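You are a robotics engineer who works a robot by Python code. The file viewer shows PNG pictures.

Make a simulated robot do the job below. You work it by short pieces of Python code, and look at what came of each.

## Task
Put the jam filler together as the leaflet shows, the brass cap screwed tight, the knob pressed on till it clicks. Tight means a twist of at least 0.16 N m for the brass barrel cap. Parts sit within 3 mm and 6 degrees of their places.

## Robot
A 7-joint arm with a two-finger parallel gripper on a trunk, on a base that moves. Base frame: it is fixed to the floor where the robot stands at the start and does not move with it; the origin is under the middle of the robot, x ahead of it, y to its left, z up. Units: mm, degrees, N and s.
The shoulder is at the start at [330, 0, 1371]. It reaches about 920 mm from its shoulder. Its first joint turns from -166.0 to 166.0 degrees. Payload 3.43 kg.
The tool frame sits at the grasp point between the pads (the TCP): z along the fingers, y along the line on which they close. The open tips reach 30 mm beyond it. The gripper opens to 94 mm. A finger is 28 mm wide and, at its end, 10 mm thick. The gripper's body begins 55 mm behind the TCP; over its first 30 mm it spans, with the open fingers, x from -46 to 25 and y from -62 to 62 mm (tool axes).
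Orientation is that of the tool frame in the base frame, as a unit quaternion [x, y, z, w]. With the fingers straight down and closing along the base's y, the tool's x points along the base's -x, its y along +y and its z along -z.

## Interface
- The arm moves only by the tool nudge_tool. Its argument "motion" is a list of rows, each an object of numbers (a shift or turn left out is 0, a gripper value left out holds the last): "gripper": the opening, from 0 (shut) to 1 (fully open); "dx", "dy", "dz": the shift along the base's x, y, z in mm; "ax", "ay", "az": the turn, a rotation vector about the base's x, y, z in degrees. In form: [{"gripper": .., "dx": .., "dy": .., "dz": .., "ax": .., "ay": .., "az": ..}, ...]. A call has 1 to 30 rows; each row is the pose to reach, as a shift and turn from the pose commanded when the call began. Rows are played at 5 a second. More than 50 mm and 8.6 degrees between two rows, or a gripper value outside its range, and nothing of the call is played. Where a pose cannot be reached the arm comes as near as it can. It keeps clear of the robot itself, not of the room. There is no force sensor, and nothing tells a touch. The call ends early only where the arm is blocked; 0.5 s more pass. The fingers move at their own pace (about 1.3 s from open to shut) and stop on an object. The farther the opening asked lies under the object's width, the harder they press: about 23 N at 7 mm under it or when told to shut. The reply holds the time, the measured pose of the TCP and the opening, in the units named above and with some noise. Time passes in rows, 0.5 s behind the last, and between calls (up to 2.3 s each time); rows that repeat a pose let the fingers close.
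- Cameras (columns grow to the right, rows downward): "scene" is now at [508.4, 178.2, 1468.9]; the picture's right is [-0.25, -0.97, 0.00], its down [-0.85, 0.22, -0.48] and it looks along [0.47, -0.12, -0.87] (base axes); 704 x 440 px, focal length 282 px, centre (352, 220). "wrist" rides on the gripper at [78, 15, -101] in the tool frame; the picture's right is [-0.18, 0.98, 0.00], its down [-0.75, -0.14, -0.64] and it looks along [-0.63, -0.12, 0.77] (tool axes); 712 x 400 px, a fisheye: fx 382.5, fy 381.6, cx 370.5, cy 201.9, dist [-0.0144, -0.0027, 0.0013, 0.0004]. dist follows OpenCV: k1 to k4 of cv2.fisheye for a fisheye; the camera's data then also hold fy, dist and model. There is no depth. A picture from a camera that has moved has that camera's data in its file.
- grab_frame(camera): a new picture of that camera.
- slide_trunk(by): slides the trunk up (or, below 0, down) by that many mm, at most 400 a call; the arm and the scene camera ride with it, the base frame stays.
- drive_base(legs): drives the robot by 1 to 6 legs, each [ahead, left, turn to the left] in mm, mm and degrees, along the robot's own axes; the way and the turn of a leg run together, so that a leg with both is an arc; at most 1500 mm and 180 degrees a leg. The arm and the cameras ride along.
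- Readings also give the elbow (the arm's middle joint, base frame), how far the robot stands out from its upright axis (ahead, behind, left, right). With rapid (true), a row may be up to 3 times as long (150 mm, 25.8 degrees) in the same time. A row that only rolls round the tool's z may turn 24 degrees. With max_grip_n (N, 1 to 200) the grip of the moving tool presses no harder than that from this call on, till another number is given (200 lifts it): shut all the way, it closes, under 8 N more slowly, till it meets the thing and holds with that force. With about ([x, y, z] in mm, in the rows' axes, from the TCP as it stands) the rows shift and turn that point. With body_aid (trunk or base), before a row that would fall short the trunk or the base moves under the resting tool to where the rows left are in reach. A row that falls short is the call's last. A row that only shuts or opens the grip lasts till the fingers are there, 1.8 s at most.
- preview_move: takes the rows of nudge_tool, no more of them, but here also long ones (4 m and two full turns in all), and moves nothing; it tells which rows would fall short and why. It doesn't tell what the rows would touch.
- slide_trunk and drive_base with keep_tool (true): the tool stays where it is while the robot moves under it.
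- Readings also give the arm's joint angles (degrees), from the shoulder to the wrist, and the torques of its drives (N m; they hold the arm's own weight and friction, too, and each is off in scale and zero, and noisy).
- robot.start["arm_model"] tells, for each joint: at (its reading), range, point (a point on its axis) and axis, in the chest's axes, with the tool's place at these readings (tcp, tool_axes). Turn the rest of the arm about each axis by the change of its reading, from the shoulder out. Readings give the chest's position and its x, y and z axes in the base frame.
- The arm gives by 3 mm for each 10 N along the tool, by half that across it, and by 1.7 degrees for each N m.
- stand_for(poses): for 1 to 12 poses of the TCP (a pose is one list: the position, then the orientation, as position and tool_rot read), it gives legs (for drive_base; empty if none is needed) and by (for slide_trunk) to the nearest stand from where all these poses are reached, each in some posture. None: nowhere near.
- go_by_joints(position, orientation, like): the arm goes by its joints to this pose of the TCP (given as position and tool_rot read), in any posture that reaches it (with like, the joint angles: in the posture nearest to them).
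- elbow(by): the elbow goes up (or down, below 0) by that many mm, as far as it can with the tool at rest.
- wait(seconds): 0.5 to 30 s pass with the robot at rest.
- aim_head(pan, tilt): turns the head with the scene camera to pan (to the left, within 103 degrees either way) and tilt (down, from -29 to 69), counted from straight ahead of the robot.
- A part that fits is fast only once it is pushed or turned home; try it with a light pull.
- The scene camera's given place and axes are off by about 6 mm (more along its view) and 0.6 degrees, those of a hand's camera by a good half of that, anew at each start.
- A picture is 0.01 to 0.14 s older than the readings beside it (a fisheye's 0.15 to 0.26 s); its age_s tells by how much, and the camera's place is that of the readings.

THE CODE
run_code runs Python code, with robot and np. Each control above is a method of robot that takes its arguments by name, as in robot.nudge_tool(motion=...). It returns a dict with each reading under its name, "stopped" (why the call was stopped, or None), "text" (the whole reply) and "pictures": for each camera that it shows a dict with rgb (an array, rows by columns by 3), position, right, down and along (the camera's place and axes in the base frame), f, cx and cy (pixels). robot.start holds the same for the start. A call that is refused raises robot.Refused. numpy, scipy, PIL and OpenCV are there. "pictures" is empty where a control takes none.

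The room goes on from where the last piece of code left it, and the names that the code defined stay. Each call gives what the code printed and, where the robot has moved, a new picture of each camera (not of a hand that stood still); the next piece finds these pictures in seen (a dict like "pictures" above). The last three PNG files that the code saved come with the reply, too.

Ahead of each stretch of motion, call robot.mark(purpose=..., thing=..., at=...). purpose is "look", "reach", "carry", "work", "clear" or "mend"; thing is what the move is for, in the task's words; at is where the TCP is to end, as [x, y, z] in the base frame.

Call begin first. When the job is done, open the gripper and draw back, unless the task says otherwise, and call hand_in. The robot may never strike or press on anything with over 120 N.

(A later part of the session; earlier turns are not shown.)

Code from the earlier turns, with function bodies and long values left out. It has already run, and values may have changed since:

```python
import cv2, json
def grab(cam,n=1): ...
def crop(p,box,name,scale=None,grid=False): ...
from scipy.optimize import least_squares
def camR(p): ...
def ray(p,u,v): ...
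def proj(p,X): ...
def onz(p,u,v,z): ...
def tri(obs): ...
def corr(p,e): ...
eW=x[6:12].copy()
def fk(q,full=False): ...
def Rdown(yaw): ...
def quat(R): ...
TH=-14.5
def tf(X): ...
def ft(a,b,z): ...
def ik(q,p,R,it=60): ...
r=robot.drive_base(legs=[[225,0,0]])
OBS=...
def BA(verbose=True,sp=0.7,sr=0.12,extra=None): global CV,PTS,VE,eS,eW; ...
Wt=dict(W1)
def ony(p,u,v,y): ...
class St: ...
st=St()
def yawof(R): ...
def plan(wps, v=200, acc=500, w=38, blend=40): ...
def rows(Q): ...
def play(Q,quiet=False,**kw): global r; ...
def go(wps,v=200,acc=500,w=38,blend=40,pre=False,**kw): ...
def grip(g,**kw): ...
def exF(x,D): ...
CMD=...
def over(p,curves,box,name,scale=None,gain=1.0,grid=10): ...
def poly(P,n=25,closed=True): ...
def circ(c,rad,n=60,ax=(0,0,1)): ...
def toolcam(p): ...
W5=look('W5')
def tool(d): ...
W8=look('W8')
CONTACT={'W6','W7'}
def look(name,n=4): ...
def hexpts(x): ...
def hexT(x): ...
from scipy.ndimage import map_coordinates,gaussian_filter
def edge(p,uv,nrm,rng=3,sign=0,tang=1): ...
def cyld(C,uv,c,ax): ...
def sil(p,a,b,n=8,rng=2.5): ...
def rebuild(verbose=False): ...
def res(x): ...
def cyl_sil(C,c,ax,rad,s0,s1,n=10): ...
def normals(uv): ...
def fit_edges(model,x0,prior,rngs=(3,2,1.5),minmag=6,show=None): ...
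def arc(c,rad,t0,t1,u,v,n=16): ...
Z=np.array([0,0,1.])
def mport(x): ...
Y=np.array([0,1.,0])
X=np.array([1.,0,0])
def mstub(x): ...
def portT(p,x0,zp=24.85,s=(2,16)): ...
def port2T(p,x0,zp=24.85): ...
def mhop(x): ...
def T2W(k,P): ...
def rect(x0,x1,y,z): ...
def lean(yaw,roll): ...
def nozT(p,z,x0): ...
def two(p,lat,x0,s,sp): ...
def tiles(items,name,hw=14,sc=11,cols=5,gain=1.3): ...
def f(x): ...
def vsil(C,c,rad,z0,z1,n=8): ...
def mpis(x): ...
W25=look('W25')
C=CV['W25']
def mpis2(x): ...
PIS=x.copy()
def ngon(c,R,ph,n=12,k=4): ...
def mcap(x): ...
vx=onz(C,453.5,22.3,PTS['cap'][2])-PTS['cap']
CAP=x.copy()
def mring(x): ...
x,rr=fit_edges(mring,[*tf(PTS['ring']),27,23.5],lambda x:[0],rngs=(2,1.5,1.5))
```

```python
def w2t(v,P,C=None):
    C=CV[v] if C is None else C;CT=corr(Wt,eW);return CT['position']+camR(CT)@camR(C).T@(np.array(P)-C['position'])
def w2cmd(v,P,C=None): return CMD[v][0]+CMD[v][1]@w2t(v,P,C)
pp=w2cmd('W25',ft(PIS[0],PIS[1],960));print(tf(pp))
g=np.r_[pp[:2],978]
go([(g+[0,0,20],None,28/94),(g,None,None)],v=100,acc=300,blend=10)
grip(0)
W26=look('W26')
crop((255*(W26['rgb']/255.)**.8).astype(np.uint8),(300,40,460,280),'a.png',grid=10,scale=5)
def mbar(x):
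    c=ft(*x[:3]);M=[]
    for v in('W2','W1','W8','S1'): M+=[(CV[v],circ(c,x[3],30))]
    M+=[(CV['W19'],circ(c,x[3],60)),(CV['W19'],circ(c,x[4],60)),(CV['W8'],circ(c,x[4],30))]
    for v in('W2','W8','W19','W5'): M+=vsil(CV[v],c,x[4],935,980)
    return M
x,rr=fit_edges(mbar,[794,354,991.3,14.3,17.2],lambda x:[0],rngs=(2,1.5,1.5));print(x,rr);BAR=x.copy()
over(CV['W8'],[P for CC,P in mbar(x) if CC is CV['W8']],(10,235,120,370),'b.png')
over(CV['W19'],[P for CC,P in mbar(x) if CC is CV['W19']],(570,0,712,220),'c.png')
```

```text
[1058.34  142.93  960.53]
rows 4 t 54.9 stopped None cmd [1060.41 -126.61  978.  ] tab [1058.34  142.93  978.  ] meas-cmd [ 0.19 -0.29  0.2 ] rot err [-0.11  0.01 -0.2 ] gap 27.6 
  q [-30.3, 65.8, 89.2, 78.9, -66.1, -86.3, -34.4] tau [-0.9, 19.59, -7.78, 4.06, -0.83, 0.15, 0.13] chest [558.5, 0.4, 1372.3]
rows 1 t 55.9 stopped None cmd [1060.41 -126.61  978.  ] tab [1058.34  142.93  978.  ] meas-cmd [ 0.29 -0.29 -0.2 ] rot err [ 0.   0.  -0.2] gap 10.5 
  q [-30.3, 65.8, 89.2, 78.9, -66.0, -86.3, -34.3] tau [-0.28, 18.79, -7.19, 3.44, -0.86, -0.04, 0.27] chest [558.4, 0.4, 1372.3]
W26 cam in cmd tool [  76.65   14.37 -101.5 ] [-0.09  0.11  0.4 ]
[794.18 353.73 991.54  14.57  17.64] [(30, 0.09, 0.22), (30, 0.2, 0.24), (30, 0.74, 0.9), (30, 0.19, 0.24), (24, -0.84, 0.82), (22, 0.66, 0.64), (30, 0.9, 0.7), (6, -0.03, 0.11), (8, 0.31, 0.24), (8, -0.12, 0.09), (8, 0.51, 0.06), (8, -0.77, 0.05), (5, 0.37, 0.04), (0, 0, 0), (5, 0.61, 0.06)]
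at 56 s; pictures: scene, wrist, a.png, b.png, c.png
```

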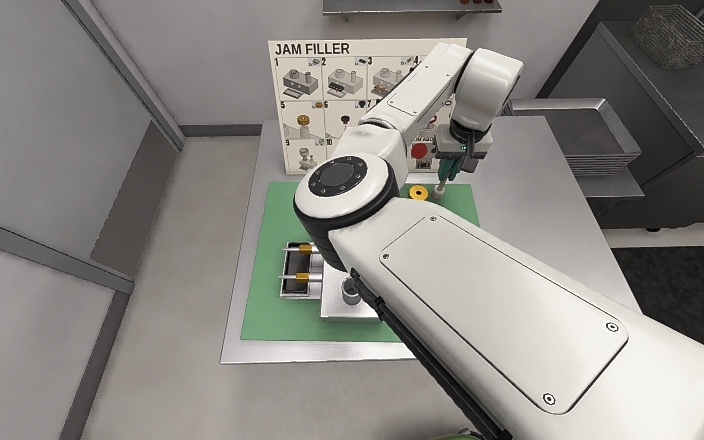

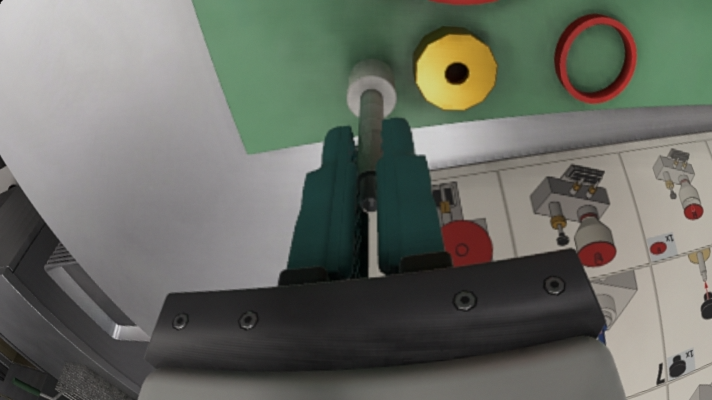

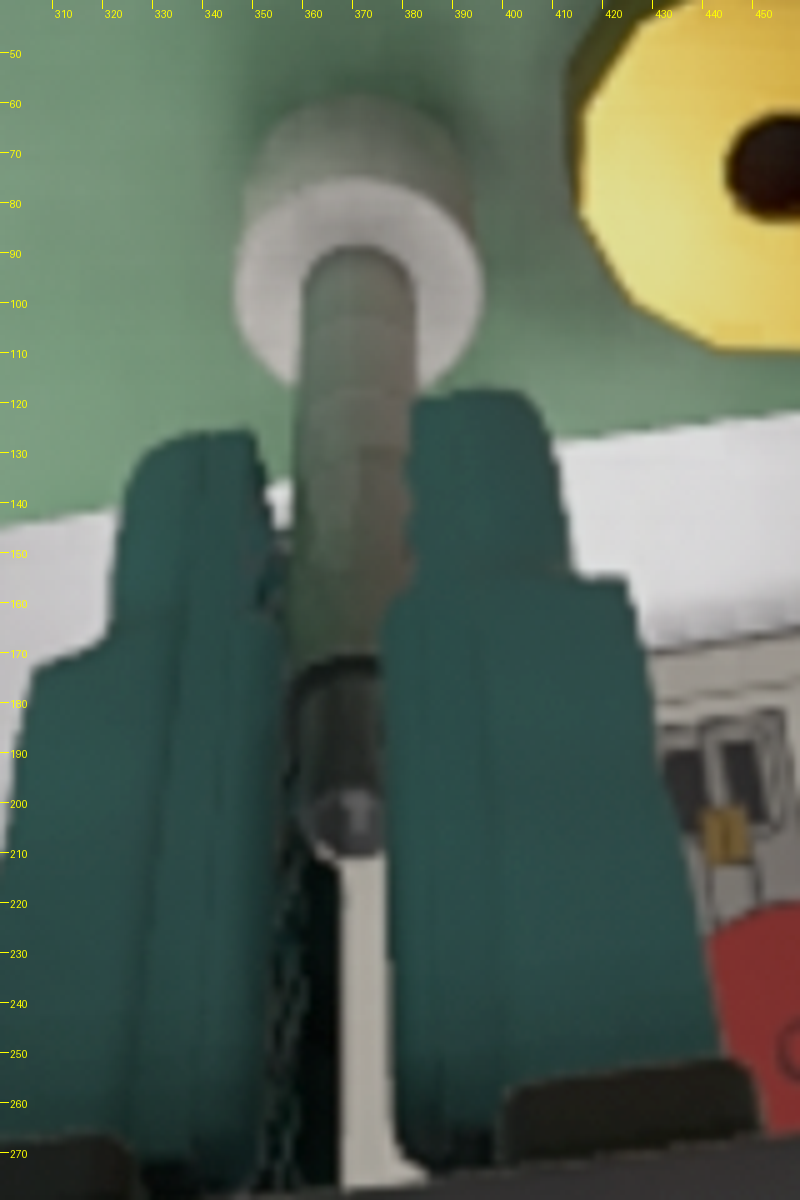

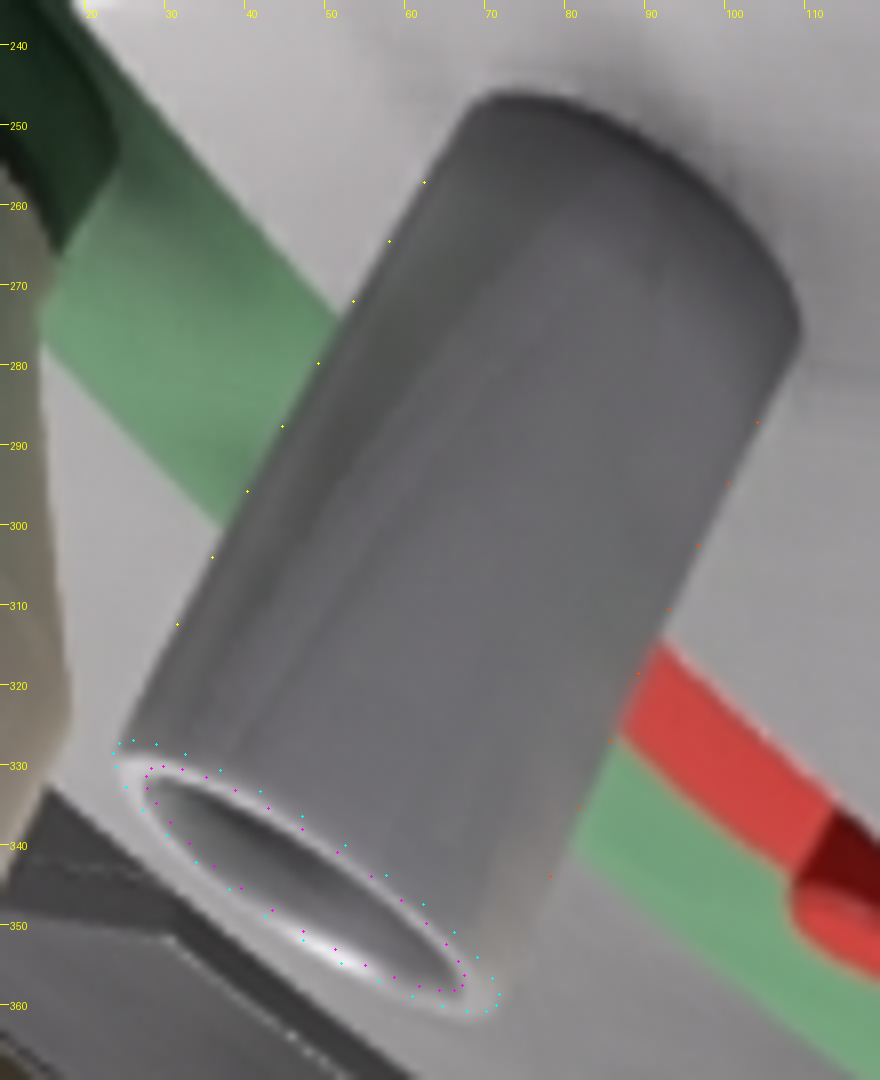

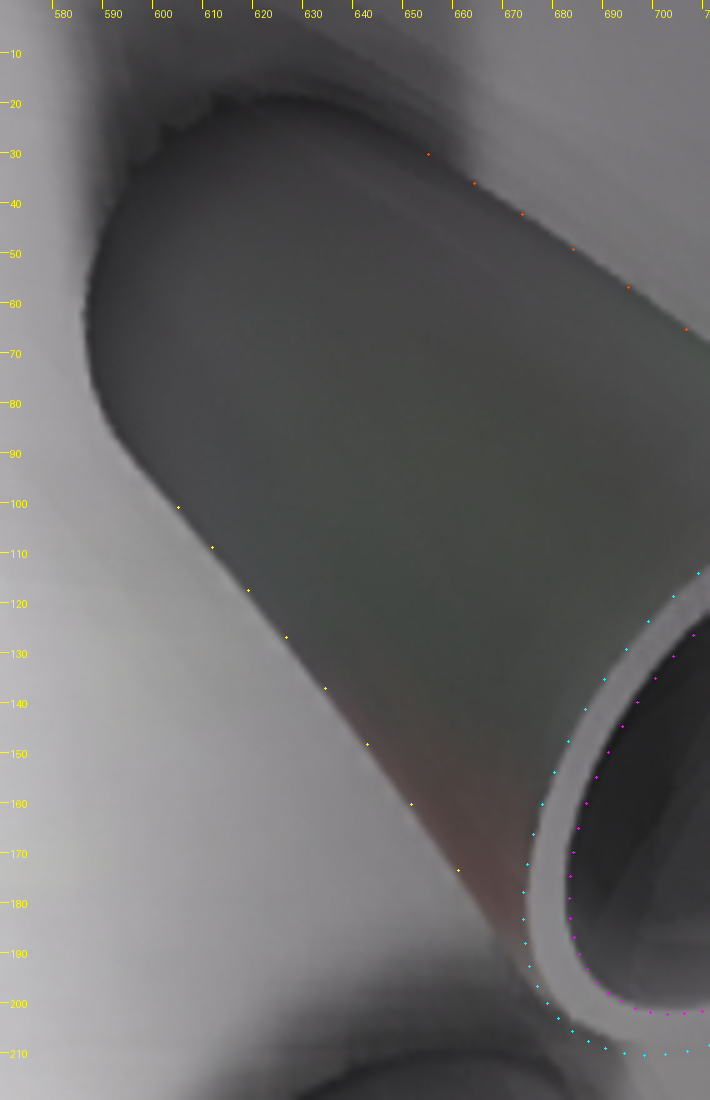

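```python
def pisT(p,z=82):
    CT=toolcam(p)
    def m(x):
        c=np.array([x[0],x[1],z]);return [(CT,arc(c,x[2],-135,135,X,Y,30))]
    return fit_edges(m,[0,0,13],lambda x:[0],rngs=(3,2,1.5))
x,rr=pisT(W26);print(x,rr)
tg=ft(BAR[0],BAR[1],1110)-st.R@np.array([x[0],x[1],0])
robot.mark(purpose='carry',thing='piston',at=np.r_[tg[:2],1036].tolist())
go([(st.p+[0,0,75],None,None),(tg+[0,0,32],None,None),(tg,None,None)],v=200,blend=[50,25])
W27=look('W27');S27=grab('scene',4)
crop((255*(W27['rgb']/255.)**.8).astype(np.uint8),(310,0,440,150),'a.png',grid=10,scale=8)
print(pisT(W27))
```

```text
[ 0.75 -0.07 12.98] [(30, -0.01, 0.28)]
rows 13 t 58.9 stopped None cmd [ 858.19  143.5  1110.  ] tab [ 794.93  353.8  1110.  ] meas-cmd [0.51 0.5  1.3 ] rot err [-0.1   0.13 -0.32] gap 10.5 
  q [-87.3, 78.3, 92.2, 124.1, -79.1, -94.8, -21.7] tau [-0.58, 15.28, -7.32, 1.95, -0.77, -0.09, 0.07] chest [558.9, 1.0, 1372.0]
W27 cam in cmd tool [  75.56   17.02 -103.2 ] [-0.03  0.08  0.25]
(array([ 0.57,  0.01, 13.18]), [(30, -0.04, 0.64)])
at 59 s; pictures: scene, wrist, a.png
```

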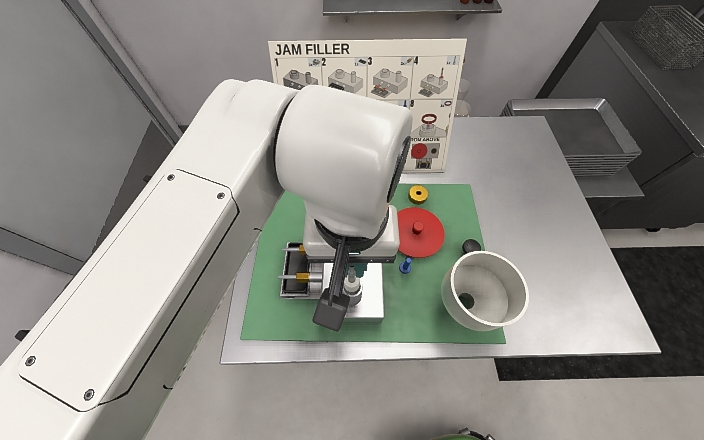

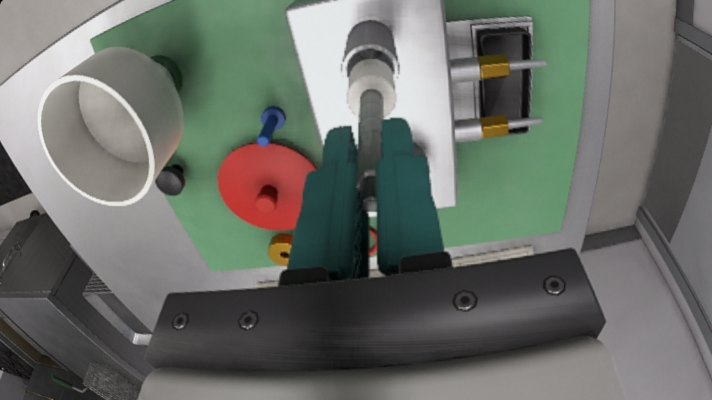

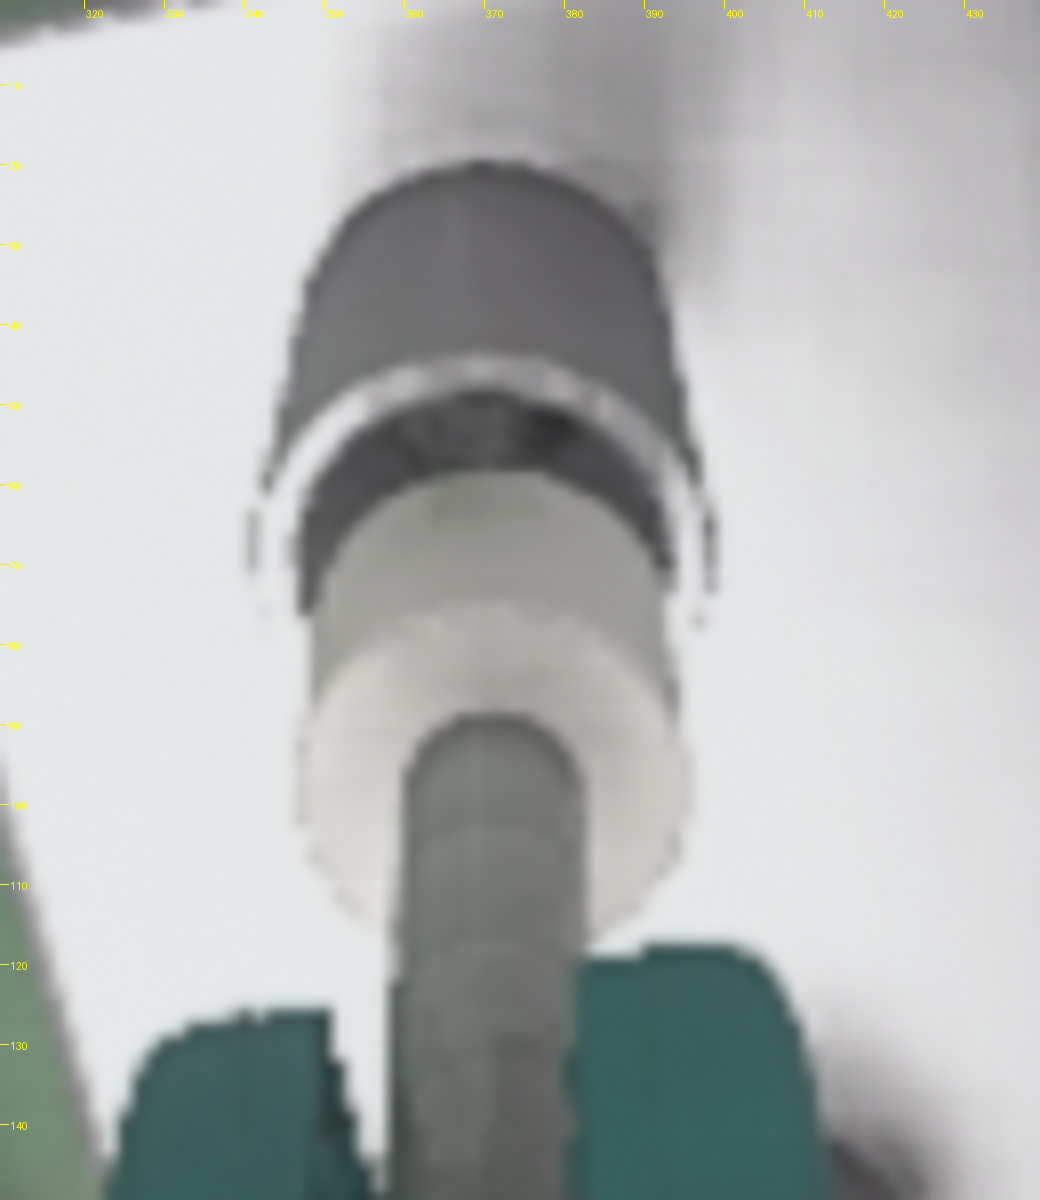

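```python
CT=toolcam(W27)
zb=1110+1-991.5
def m(x):
    c=np.array([x[0],x[1],zb]);cb=np.array([x[0],x[1],zb+66.3])
    return [(CT,arc(c,x[2],-85,85,X,Y,24)),(CT,arc(c,x[3],-70,70,X,Y,20))]+[(CT,P) for P in cyl_sil(CT,c,Z,x[3]+.1,12,55,8)]
x,rr=fit_edges(m,[1,-1,14.4,17.4],lambda x:[0],rngs=(2,1.5,1.5));print(x,rr);bx=x.copy()
def m2(x): return [(CT,arc([x[0],x[1],111.2],x[2],-65,65,X,Y,20))]
x2,rr=fit_edges(m2,[.7,0,12.7],lambda x:[(x[2]-12.8)/.1],rngs=(2,1.5,1.5));print(x2,rr)
def m3(x): return [(CT,arc([x[0],x[1],82],5.95,-70,70,X,Y,14))]
print(fit_edges(m3,[.7,0],lambda x:[0],rngs=(2,1.5,1.5)))
over(CT,[P for _,P in m(bx)+m2(x2)]+[arc([bx[0],bx[1],zb+66.3],17.5,-80,80,X,Y)],(325,10,415,125),'a.png')
```

```text
[-1.13 -1.09 17.44 18.44] [(22, 0.09, 1.08), (20, -0.3, 0.95), (8, -0.24, 0.33), (8, -0.05, 0.45)]
[ 0.5  -0.04 12.85] [(20, 0.0, 0.16)]
(array([ 0.34, -0.08]), [(14, -0.02, 0.09)])
at 59 s; pictures: a.png
```

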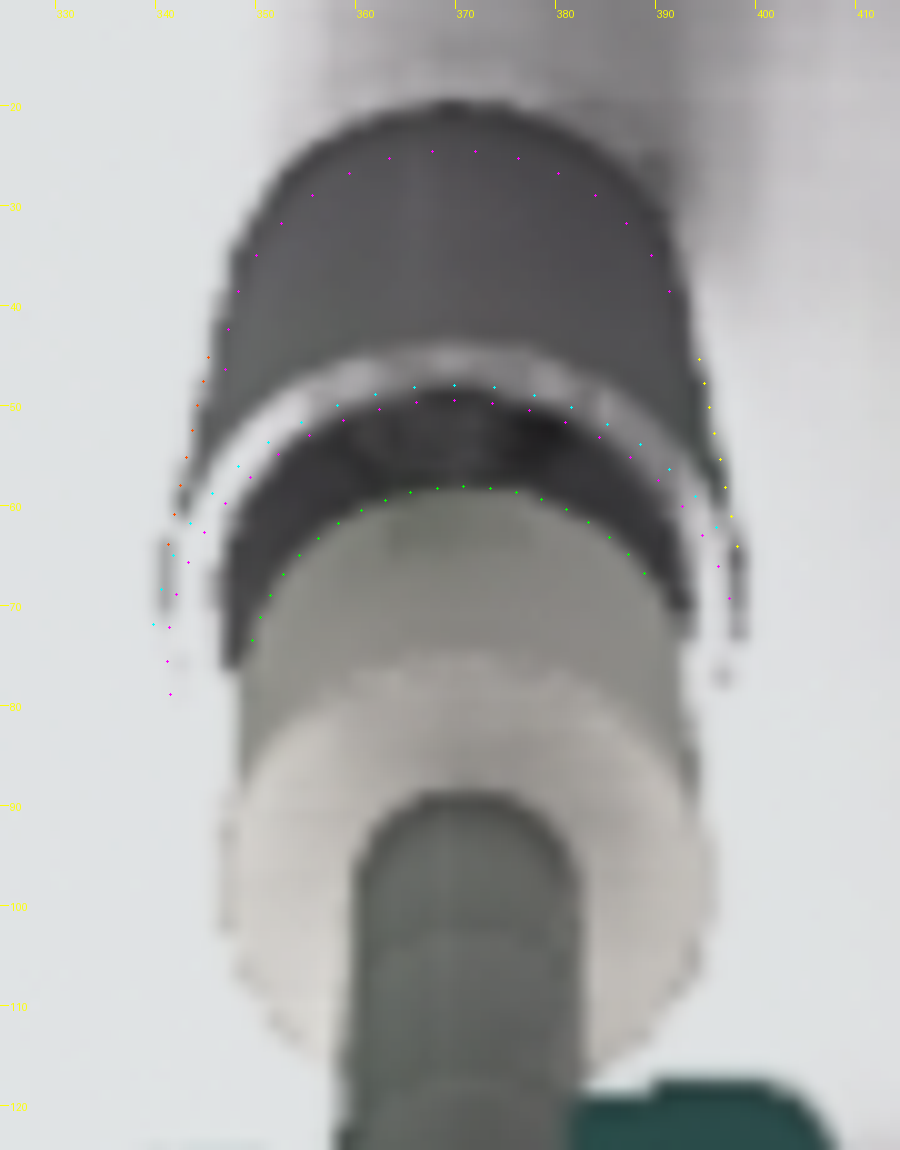

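```python
def edge2(img,uv,n,rng,pol,tang=1):
    t=np.array([-n[1],n[0]]);s=np.arange(-rng-1,rng+1.01,.1);prof=0
    for k in np.arange(-tang,tang+.1,1):
        P=uv+s[:,None]*n+k*t;prof=prof+map_coordinates(img,[P[:,1],P[:,0]],order=1,mode='nearest')
    g=np.gradient(gaussian_filter(prof/(2*tang+1),5))*10*pol
    g[:10]=0;g[-10:]=0;i=g.argmax();return uv+s[i]*n,(g[i] if 10<i<len(s)-11 else 0)
def fit2(model,x0,prior=lambda x:[0],rngs=(5,3,2),minmag=3):
    # model: list of (C,P,inside point,pol(+1 brighter outside),channel weights)
    x=np.array(x0,float)
    for rng in rngs:
        meas=[]
        for it in model(x):
            C,P,cen,pol=it[:4];w=np.array(it[4] if len(it)>4 else [1/3]*3);img=C['rgb']@w
            uv=proj(C,P);N=normals(uv);N*=np.sign(((uv-proj(C,cen))*N).sum(1).mean())
            q=[edge2(img,a,n,rng,pol) for a,n in zip(uv,N)]
            ok=np.array([m>minmag for _,m in q])&(uv[:,0]>1)&(uv[:,1]>1)&(uv[:,0]<img.shape[1]-2)&(uv[:,1]<img.shape[0]-2)
            meas.append((np.array([a for a,_ in q]),N,ok))
        def res(x): return np.concatenate([(((proj(it[0],it[1])-q)*N).sum(1))[ok]/.4 for it,(q,N,ok) in zip(model(x),meas)]+[prior(x)])
        s=least_squares(res,x,loss='soft_l1',f_scale=1.);x=s.x
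    rr=[]
    for it,(q,N,ok) in zip(model(x),meas):
        e=((proj(it[0],it[1])-q)*N).sum(1)[ok];rr.append((len(e),round(float(np.median(e)),2),round(float(e.std()),2)) if len(e) else (0,0,0))
    return x,rr
def m(x):
    c=np.array([x[0],x[1],zb]);cb=np.array([x[0]+x[4],x[1],zb+66.3])
    return [(CT,arc(c,x[2],-90,90,X,Y,24),c,1),(CT,arc(c,x[3],-65,65,X,Y,20),c,-1),(CT,arc(cb,x[3],-70,70,X,Y,20),cb,1)]+[(CT,P,c+[0,0,30],1) for P in cyl_sil(CT,c,Z,x[3],15,55,8)]
bx,rr=fit2(m,[2,-1,14.4,17.6,0]);print(bx,rr)
over(CT,[it[1] for it in m(bx)],(325,10,415,125),'a.png')
```

```text
[ 2.31 -0.32 14.67 17.59  0.41] [(24, -0.0, 0.32), (20, 0.2, 0.29), (20, -0.01, 0.22), (8, -0.15, 0.25), (8, -0.4, 0.24)]
at 59 s; pictures: a.png
```

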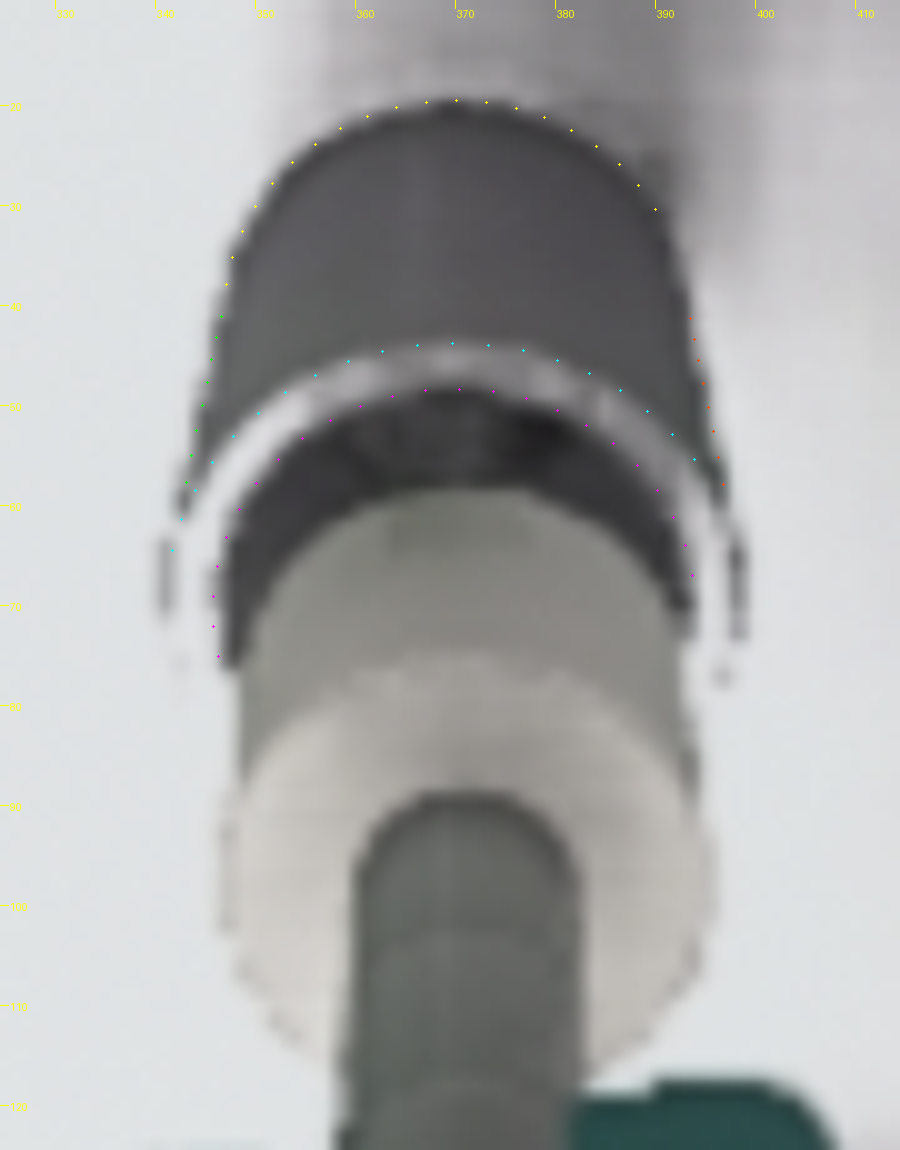

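```python
go([(tool([1.7,-.28,3]),None,None),(tool([1.7,-.28,13.5]),None,None)],v=35,acc=150,blend=2)
dz=r['position'][2]-st.p[2]
W28=look('W28')
crop((255*(W28['rgb']/255.)**.8).astype(np.uint8),(310,0,440,150),'a.png',grid=10,scale=8)
```

```text
rows 4 t 60.0 stopped None cmd [ 856.48  143.65 1096.5 ] tab [ 793.23  353.52 1096.5 ] meas-cmd [ 1.52 -1.05  0.9 ] rot err [ 0.33 -0.16 -0.2 ] gap 10.5 
  q [-87.9, 77.2, 93.9, 124.4, -76.9, -94.0, -21.7] tau [-0.94, 13.66, -6.47, 2.05, -1.29, -0.14, 0.04] chest [559.0, 1.0, 1372.0]
W28 cam in cmd tool [  77.26   14.87 -102.1 ] [-0.31 -0.15  0.35]
at 60 s; pictures: scene, wrist, a.png
```

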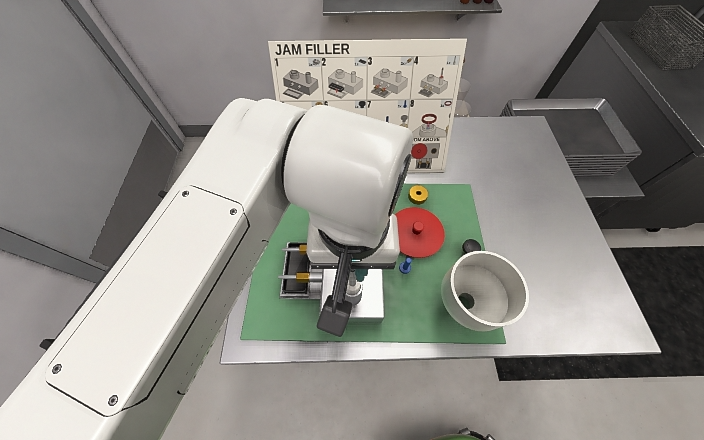

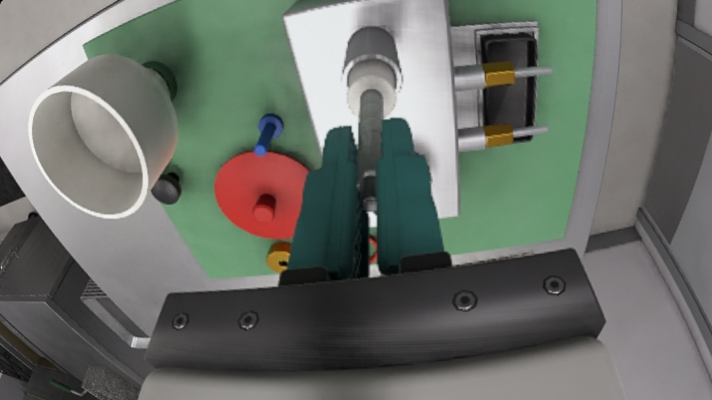

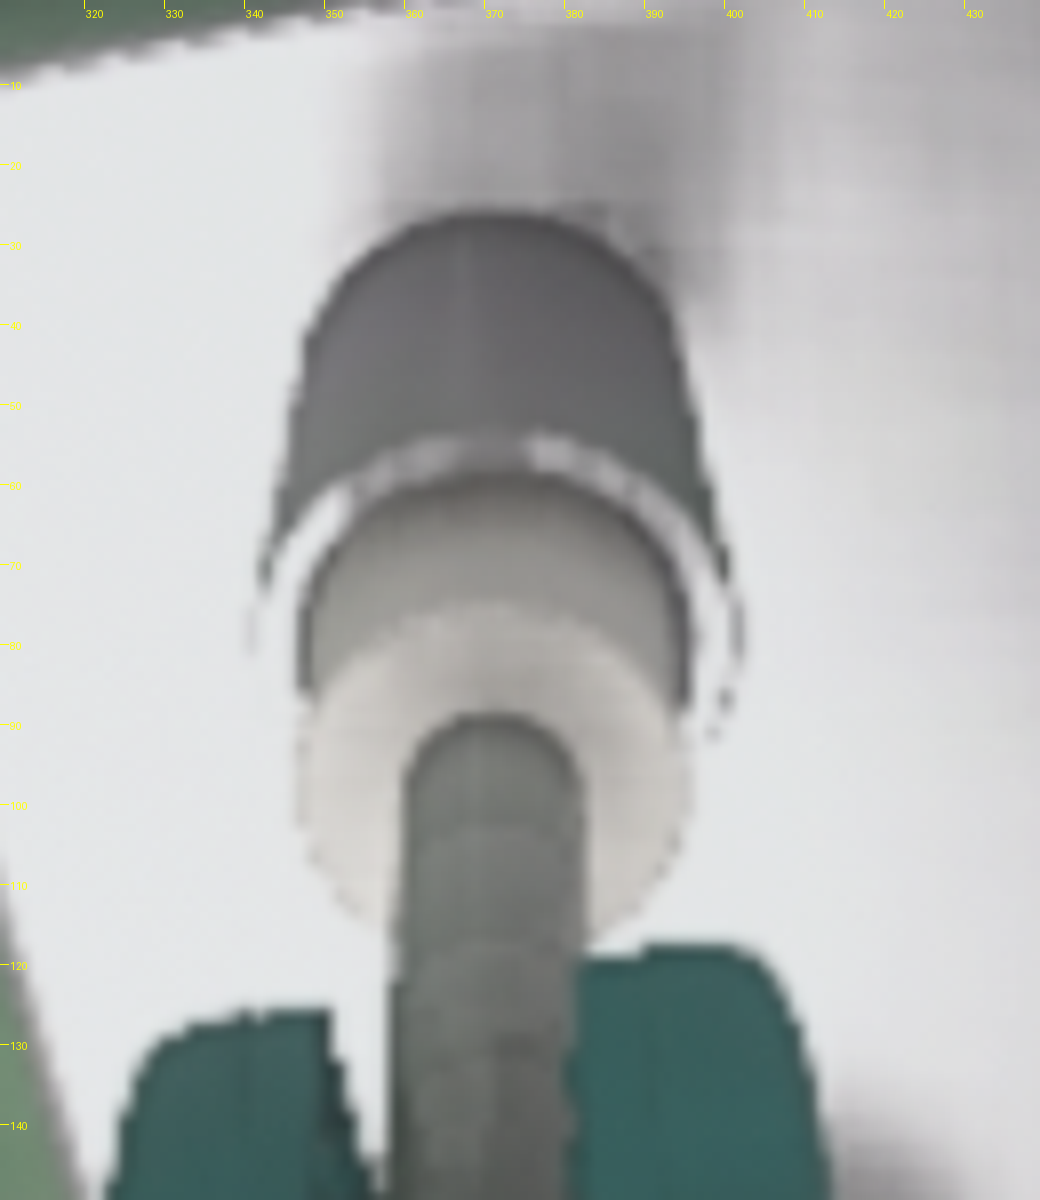

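```python
go([(np.r_[st.p[:2],1039],None,None)],v=55,acc=120)
W29=look('W29')
def barT(p,zb,x0=(0.5,0)):
    CT=toolcam(p)
    def m(x):
        c=np.array([x[0],x[1],zb]);cb=np.array([x[0]+x[4],x[1],zb+66.3])
        return [(CT,arc(c,x[2],-90,90,X,Y,24),c,1),(CT,arc(c,x[3],-65,65,X,Y,20),c,-1),(CT,arc(cb,x[3],-70,70,X,Y,20),cb,1)]+[(CT,P,c+[0,0,30],1) for P in cyl_sil(CT,c,Z,x[3],15,55,8)]
    return fit2(m,[*x0,14.6,17.6,0])
print(barT(W29,1039.7-991.5))
crop((255*(W29['rgb']/255.)**.8).astype(np.uint8),(300,20,450,230),'a.png',grid=10,scale=6)
```

```text
rows 8 t 61.9 stopped None cmd [ 856.48  143.65 1039.  ] tab [ 793.23  353.52 1039.  ] meas-cmd [ 0.52 -0.05  2.4 ] rot err [ 0.07 -0.36 -0.32] gap 10.5 
  q [-89.0, 73.5, 100.7, 121.9, -70.2, -89.6, -19.6] tau [-0.91, 13.58, -5.49, 2.31, -1.4, -0.69, 0.14] chest [557.8, 0.6, 1370.1]
W29 cam in cmd tool [  78.3    16.88 -101.7 ] [-0.13 -0.44  0.32]
(array([-0.54,  0.25, 15.1 , 17.89,  1.02]), [(20, 0.08, 0.51), (17, -0.04, 0.75), (20, 0.0, 0.22), (8, -0.02, 0.26), (8, -0.31, 0.32)])
at 62 s; pictures: scene, wrist, a.png
```

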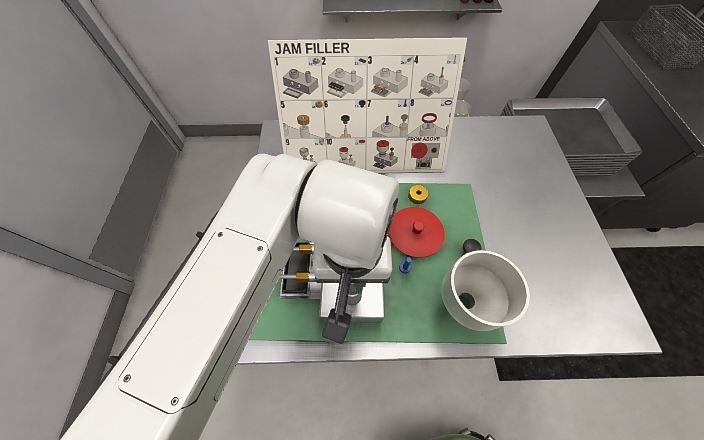

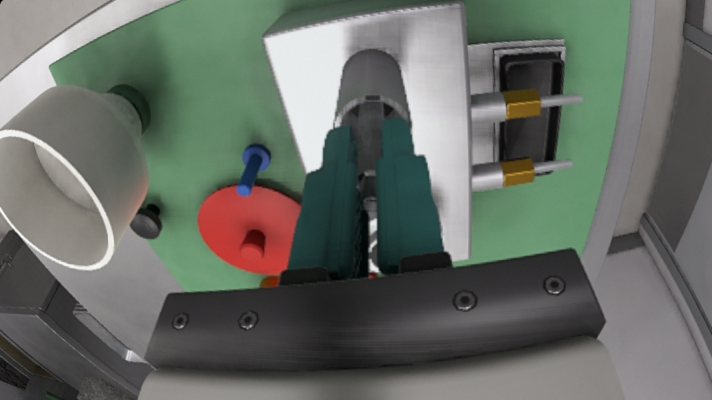

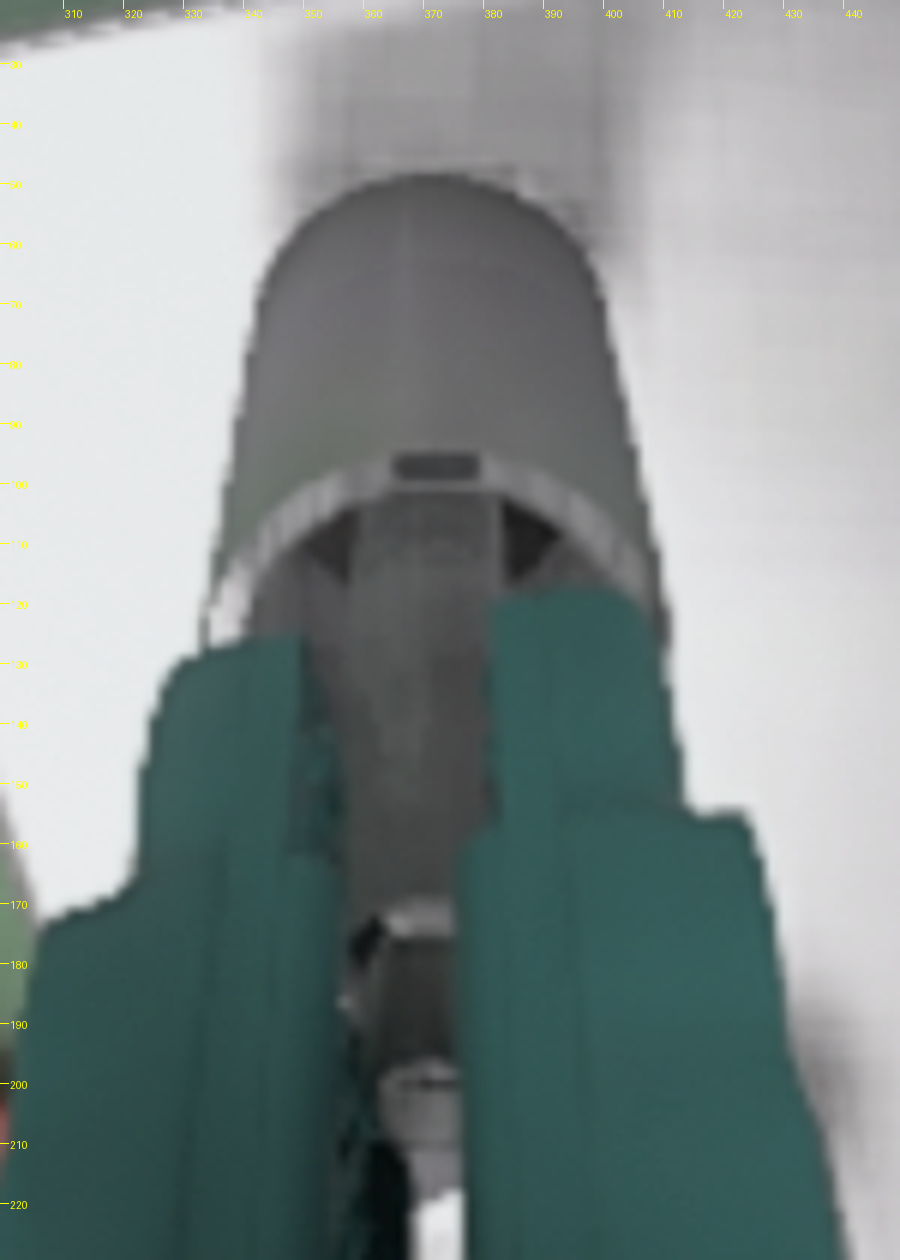

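```python
go([(st.p+ft(0.4,0,-4),None,None)],v=20,acc=100)
W30=look('W30');CONTACT.update(['W29','W30'])
def shift(a,b,pts):
    g0=cv2.cvtColor(a['rgb'],cv2.COLOR_RGB2GRAY);g1=cv2.cvtColor(b['rgb'],cv2.COLOR_RGB2GRAY)
    p=np.array(pts,np.float32).reshape(-1,1,2);q,s,_=cv2.calcOpticalFlowPyrLK(g0,g1,p,None,winSize=(15,15),maxLevel=2);return (q-p).reshape(-1,2)
print(shift(W29,W30,[(264,37),(245,187),(253,238),(582,99),(50,66),(146,222)]))
```

```text
rows 3 t 62.7 stopped None cmd [ 856.86  143.55 1035.  ] tab [ 793.63  353.52 1035.  ] meas-cmd [-1.16  1.65  3.7 ] rot err [ 0.07 -0.36 -0.32] gap 10.5 
  q [-89.0, 73.3, 101.0, 121.7, -69.9, -89.5, -19.6] tau [-1.32, 12.87, -4.03, 3.27, -0.8, -0.64, 0.19] chest [557.7, 0.6, 1370.3]
W30 cam in cmd tool [  78.32   15.43 -103.4 ] [-0.15 -0.29  0.36]
[[-1.35  1.59]
 [-0.9   2.9 ]
 [-0.43  2.39]
 [ 2.45  2.47]
 [-1.53  1.19]
 [-0.85  1.87]]
at 63 s; pictures: scene, wrist
```

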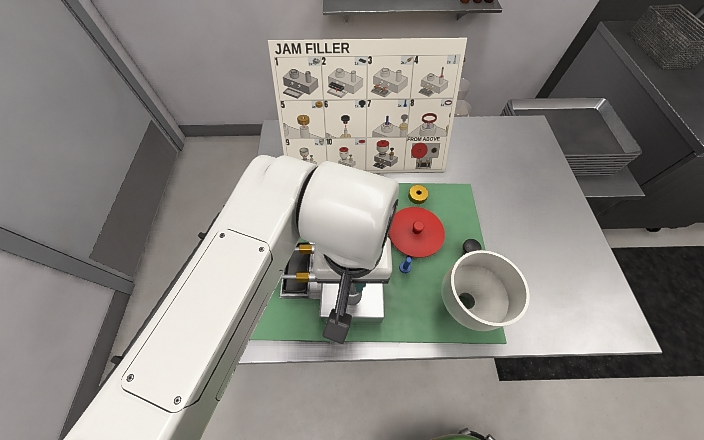

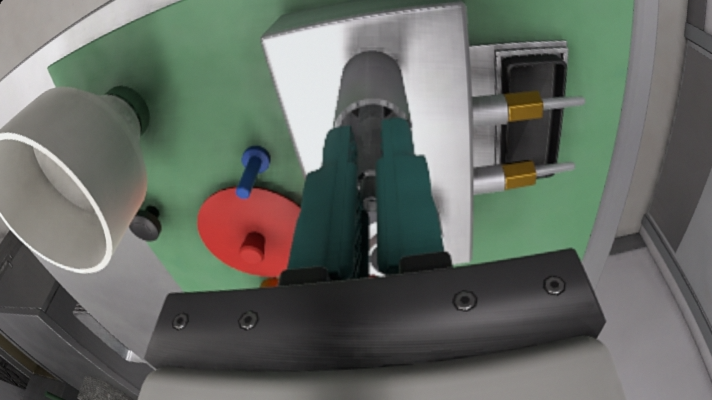

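```python
robot.mark(purpose='clear',thing='piston',at=np.r_[st.p[:2],1090].tolist())
play([[0,0,1.5,0,0,0,0],[0,0,1.5,0,0,0,30/94],[0,0,1.5,0,0,0,30/94],[0,0,1.5,0,0,0,30/94]])
robot.mark(purpose='reach',thing='brass cap',at=ft(CAP[0],CAP[1],902).tolist())
go([(np.r_[st.p[:2],1105],None,40/94),(ft(CAP[0]-8,CAP[1]+5,1010),6.43,62/94),(ft(CAP[0]-2,CAP[1],940),None,None)],v=200,blend=[22,45])
W31=look('W31');S31=grab('scene',4)
crop(W31,(260,0,500,220),'a.png',grid=10,scale=6)
```

```text
rows 4 t 64.0 stopped None cmd [ 856.86  143.55 1036.5 ] tab [ 793.63  353.52 1036.5 ] meas-cmd [-0.26  0.35 -1.3 ] rot err [ 0.01  0.11 -0.32] gap 29.6 
  q [-88.7, 73.3, 101.1, 121.3, -70.1, -89.7, -19.5] tau [-0.06, 14.1, -6.6, 2.66, -0.98, 0.01, 0.1] chest [557.7, 0.6, 1370.1]
rows 13 t 67.3 stopped None cmd [1066.55  -79.76  940.  ] tab [1052.55  189.82  940.  ] meas-cmd [-1.35  1.06  1.5 ] rot err [ 0.01 -0.23 -0.24] gap 61.8 
  q [-35.8, 62.9, 90.8, 76.8, -63.5, -83.2, -48.9] tau [-1.2, 17.91, -7.45, 4.54, -0.95, 0.03, 0.1] chest [557.9, 0.5, 1369.6]
W31 cam in cmd tool [  77.87   17.59 -101.3 ] [-0.04 -0.16  0.33]
at 67 s; pictures: scene, wrist, a.png
```

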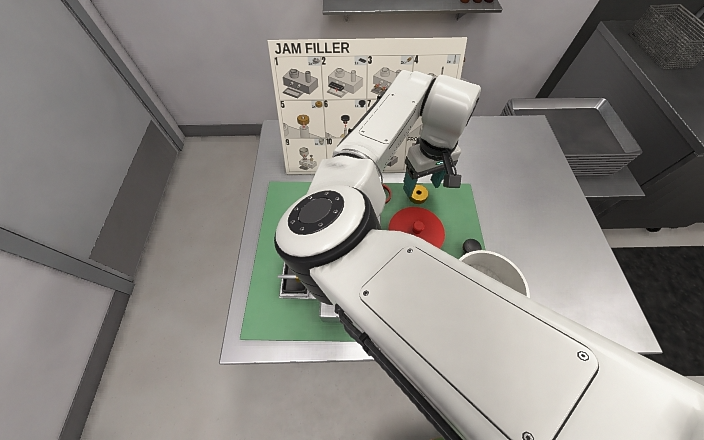

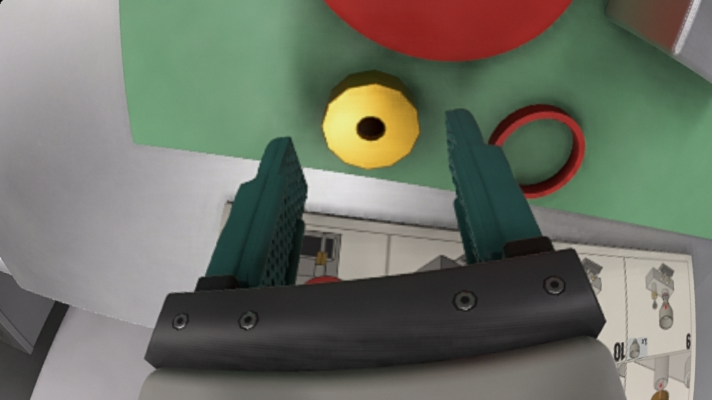

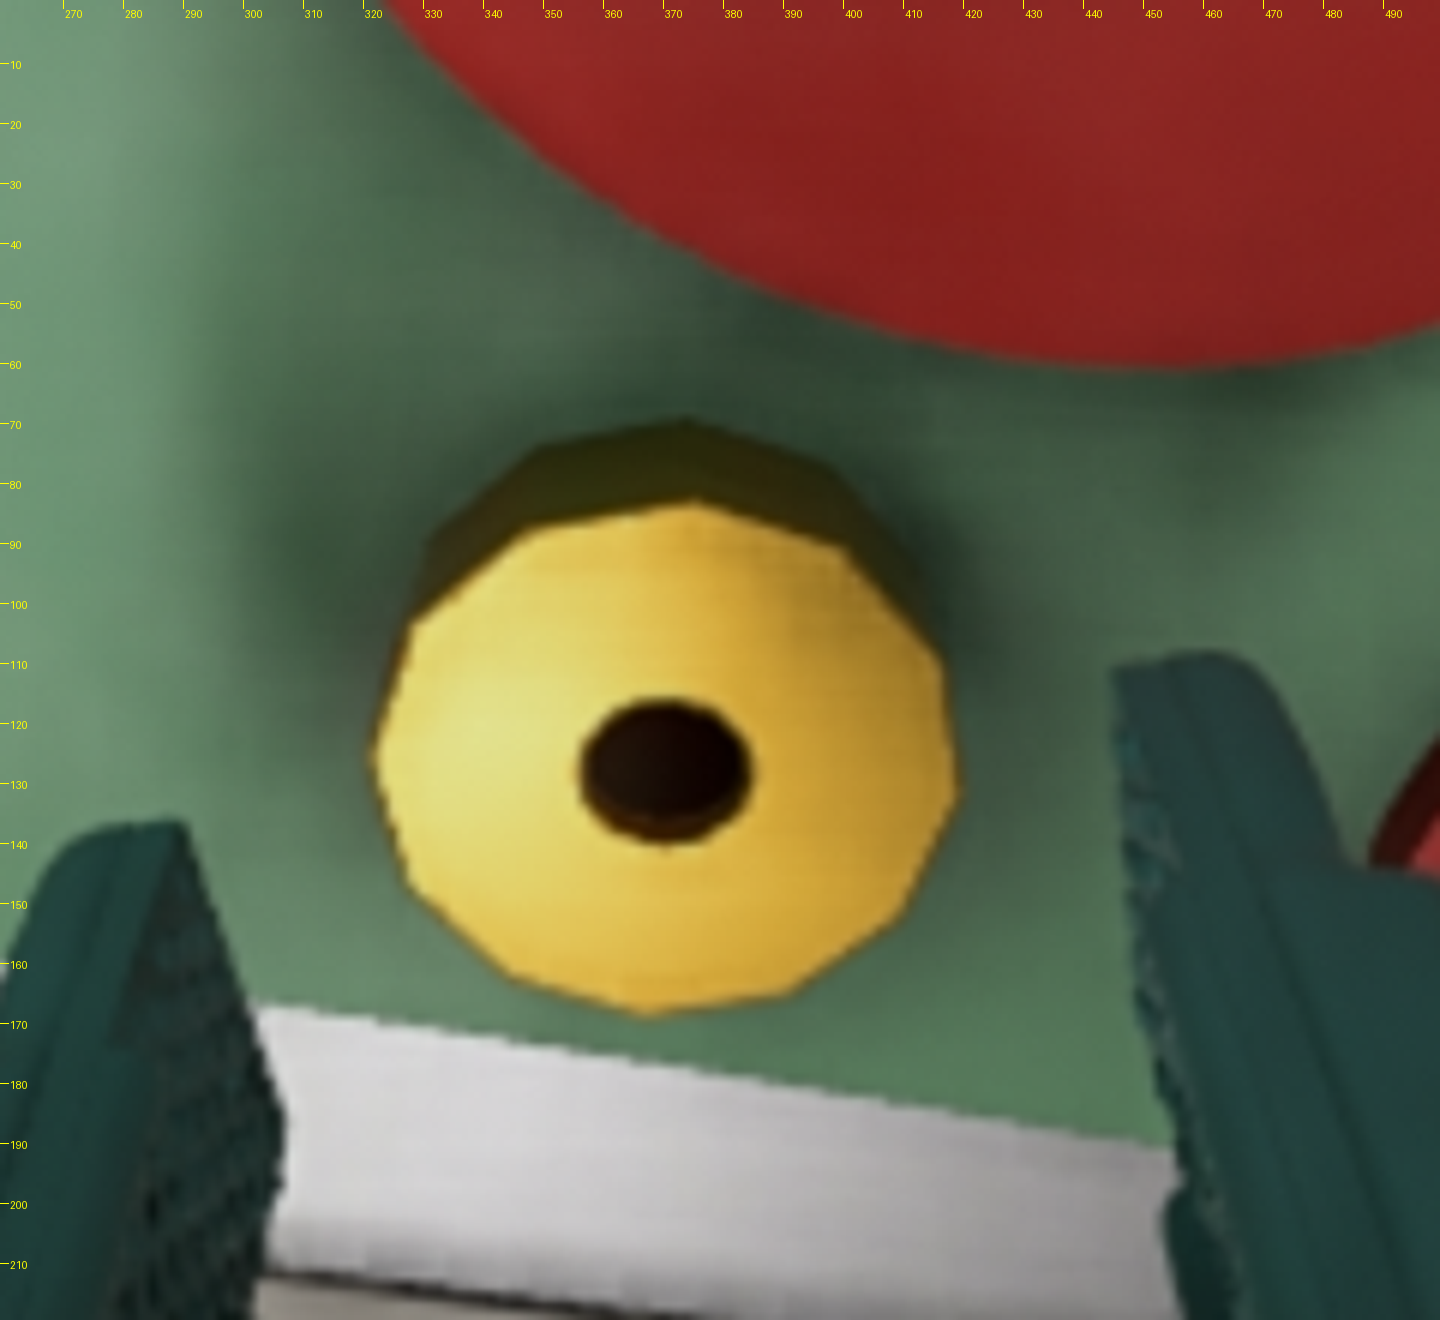

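```python
YW=np.array([1.,0.3,-1.3])/1.5
def capT(p,x0,faces=range(12),fixR=23.26,zprior=None):
    CT=toolcam(p)
    def m(x):
        c=np.array(x[:3]);G=ngon(c,fixR,x[3])
        return [(CT,G[i],c,-1,YW) for i in faces]+[(CT,circ(c,x[4],24),c,1,YW)]
    x,rr=fit2(m,x0,prior=(lambda x:[(x[2]-zprior[0])/zprior[1]]) if zprior else (lambda x:[0]),rngs=(5,3,2))
    return x,rr,m
x,rr,m=capT(W31,[-2,0,55,15,6.5]);print(x,rr)
x,rr,m=capT(W31,[-2,0,55,15,6.5],zprior=(55,.1));print(x)
g=tool([x[0],x[1],0]);g[2]=902.0;yw=6.43-(x[3]-15);print(tf(g),yw)
go([(g+[0,0,18],yw,56/94),(g,None,None)],v=90,acc=300,blend=10)
grip(0,max_grip_n=10)
W32=look('W32')
crop((255*(W32['rgb']/255.)**.8).astype(np.uint8),(270,70,480,260),'a.png',grid=10,scale=6)
```

```text
[-2.6  -0.93 54.94 14.73  6.32] [(4, 0.01, 0.07), (4, 0.06, 0.09), (4, 0.01, 0.13), (4, 0.2, 0.08), (4, 0.05, 0.08), (4, 0.09, 0.09), (4, 0.04, 0.05), (4, -0.0, 0.04), (4, -0.05, 0.05), (4, -0.09, 0.11), (4, -0.39, 0.07), (4, 0.31, 0.22), (24, -0.01, 0.24)]
[-2.63 -0.94 54.99 14.71  6.32]
[1055.35  189.89  902.  ] 6.721423240953815
rows 4 t 68.5 stopped None cmd [1069.28  -80.4   902.  ] tab [1055.35  189.89  902.  ] meas-cmd [-0.38  1.7   0.9 ] rot err [ 0.01 -0.11 -0.53] gap 56.7 
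  q [-34.5, 59.9, 91.2, 71.8, -61.4, -79.8, -46.3] tau [-0.64, 18.07, -6.58, 2.98, -0.85, 0.06, 0.16] chest [557.8, 0.5, 1369.6]
rows 1 t 69.8 stopped None cmd [1069.28  -80.4   902.  ] tab [1055.35  189.89  902.  ] meas-cmd [-0.28  1.8   1.2 ] rot err [ 0.01 -0.11 -0.18] gap 45.3 
  q [-34.5, 59.8, 91.1, 71.8, -61.3, -79.9, -46.5] tau [0.59, 18.66, -6.25, 3.61, -0.81, -0.13, 0.2] chest [557.8, 0.5, 1369.7]
W32 cam in cmd tool [  77.54   17.69 -102.5 ] [-0.04 -0.08  0.23]
at 70 s; pictures: scene, wrist, a.png
```

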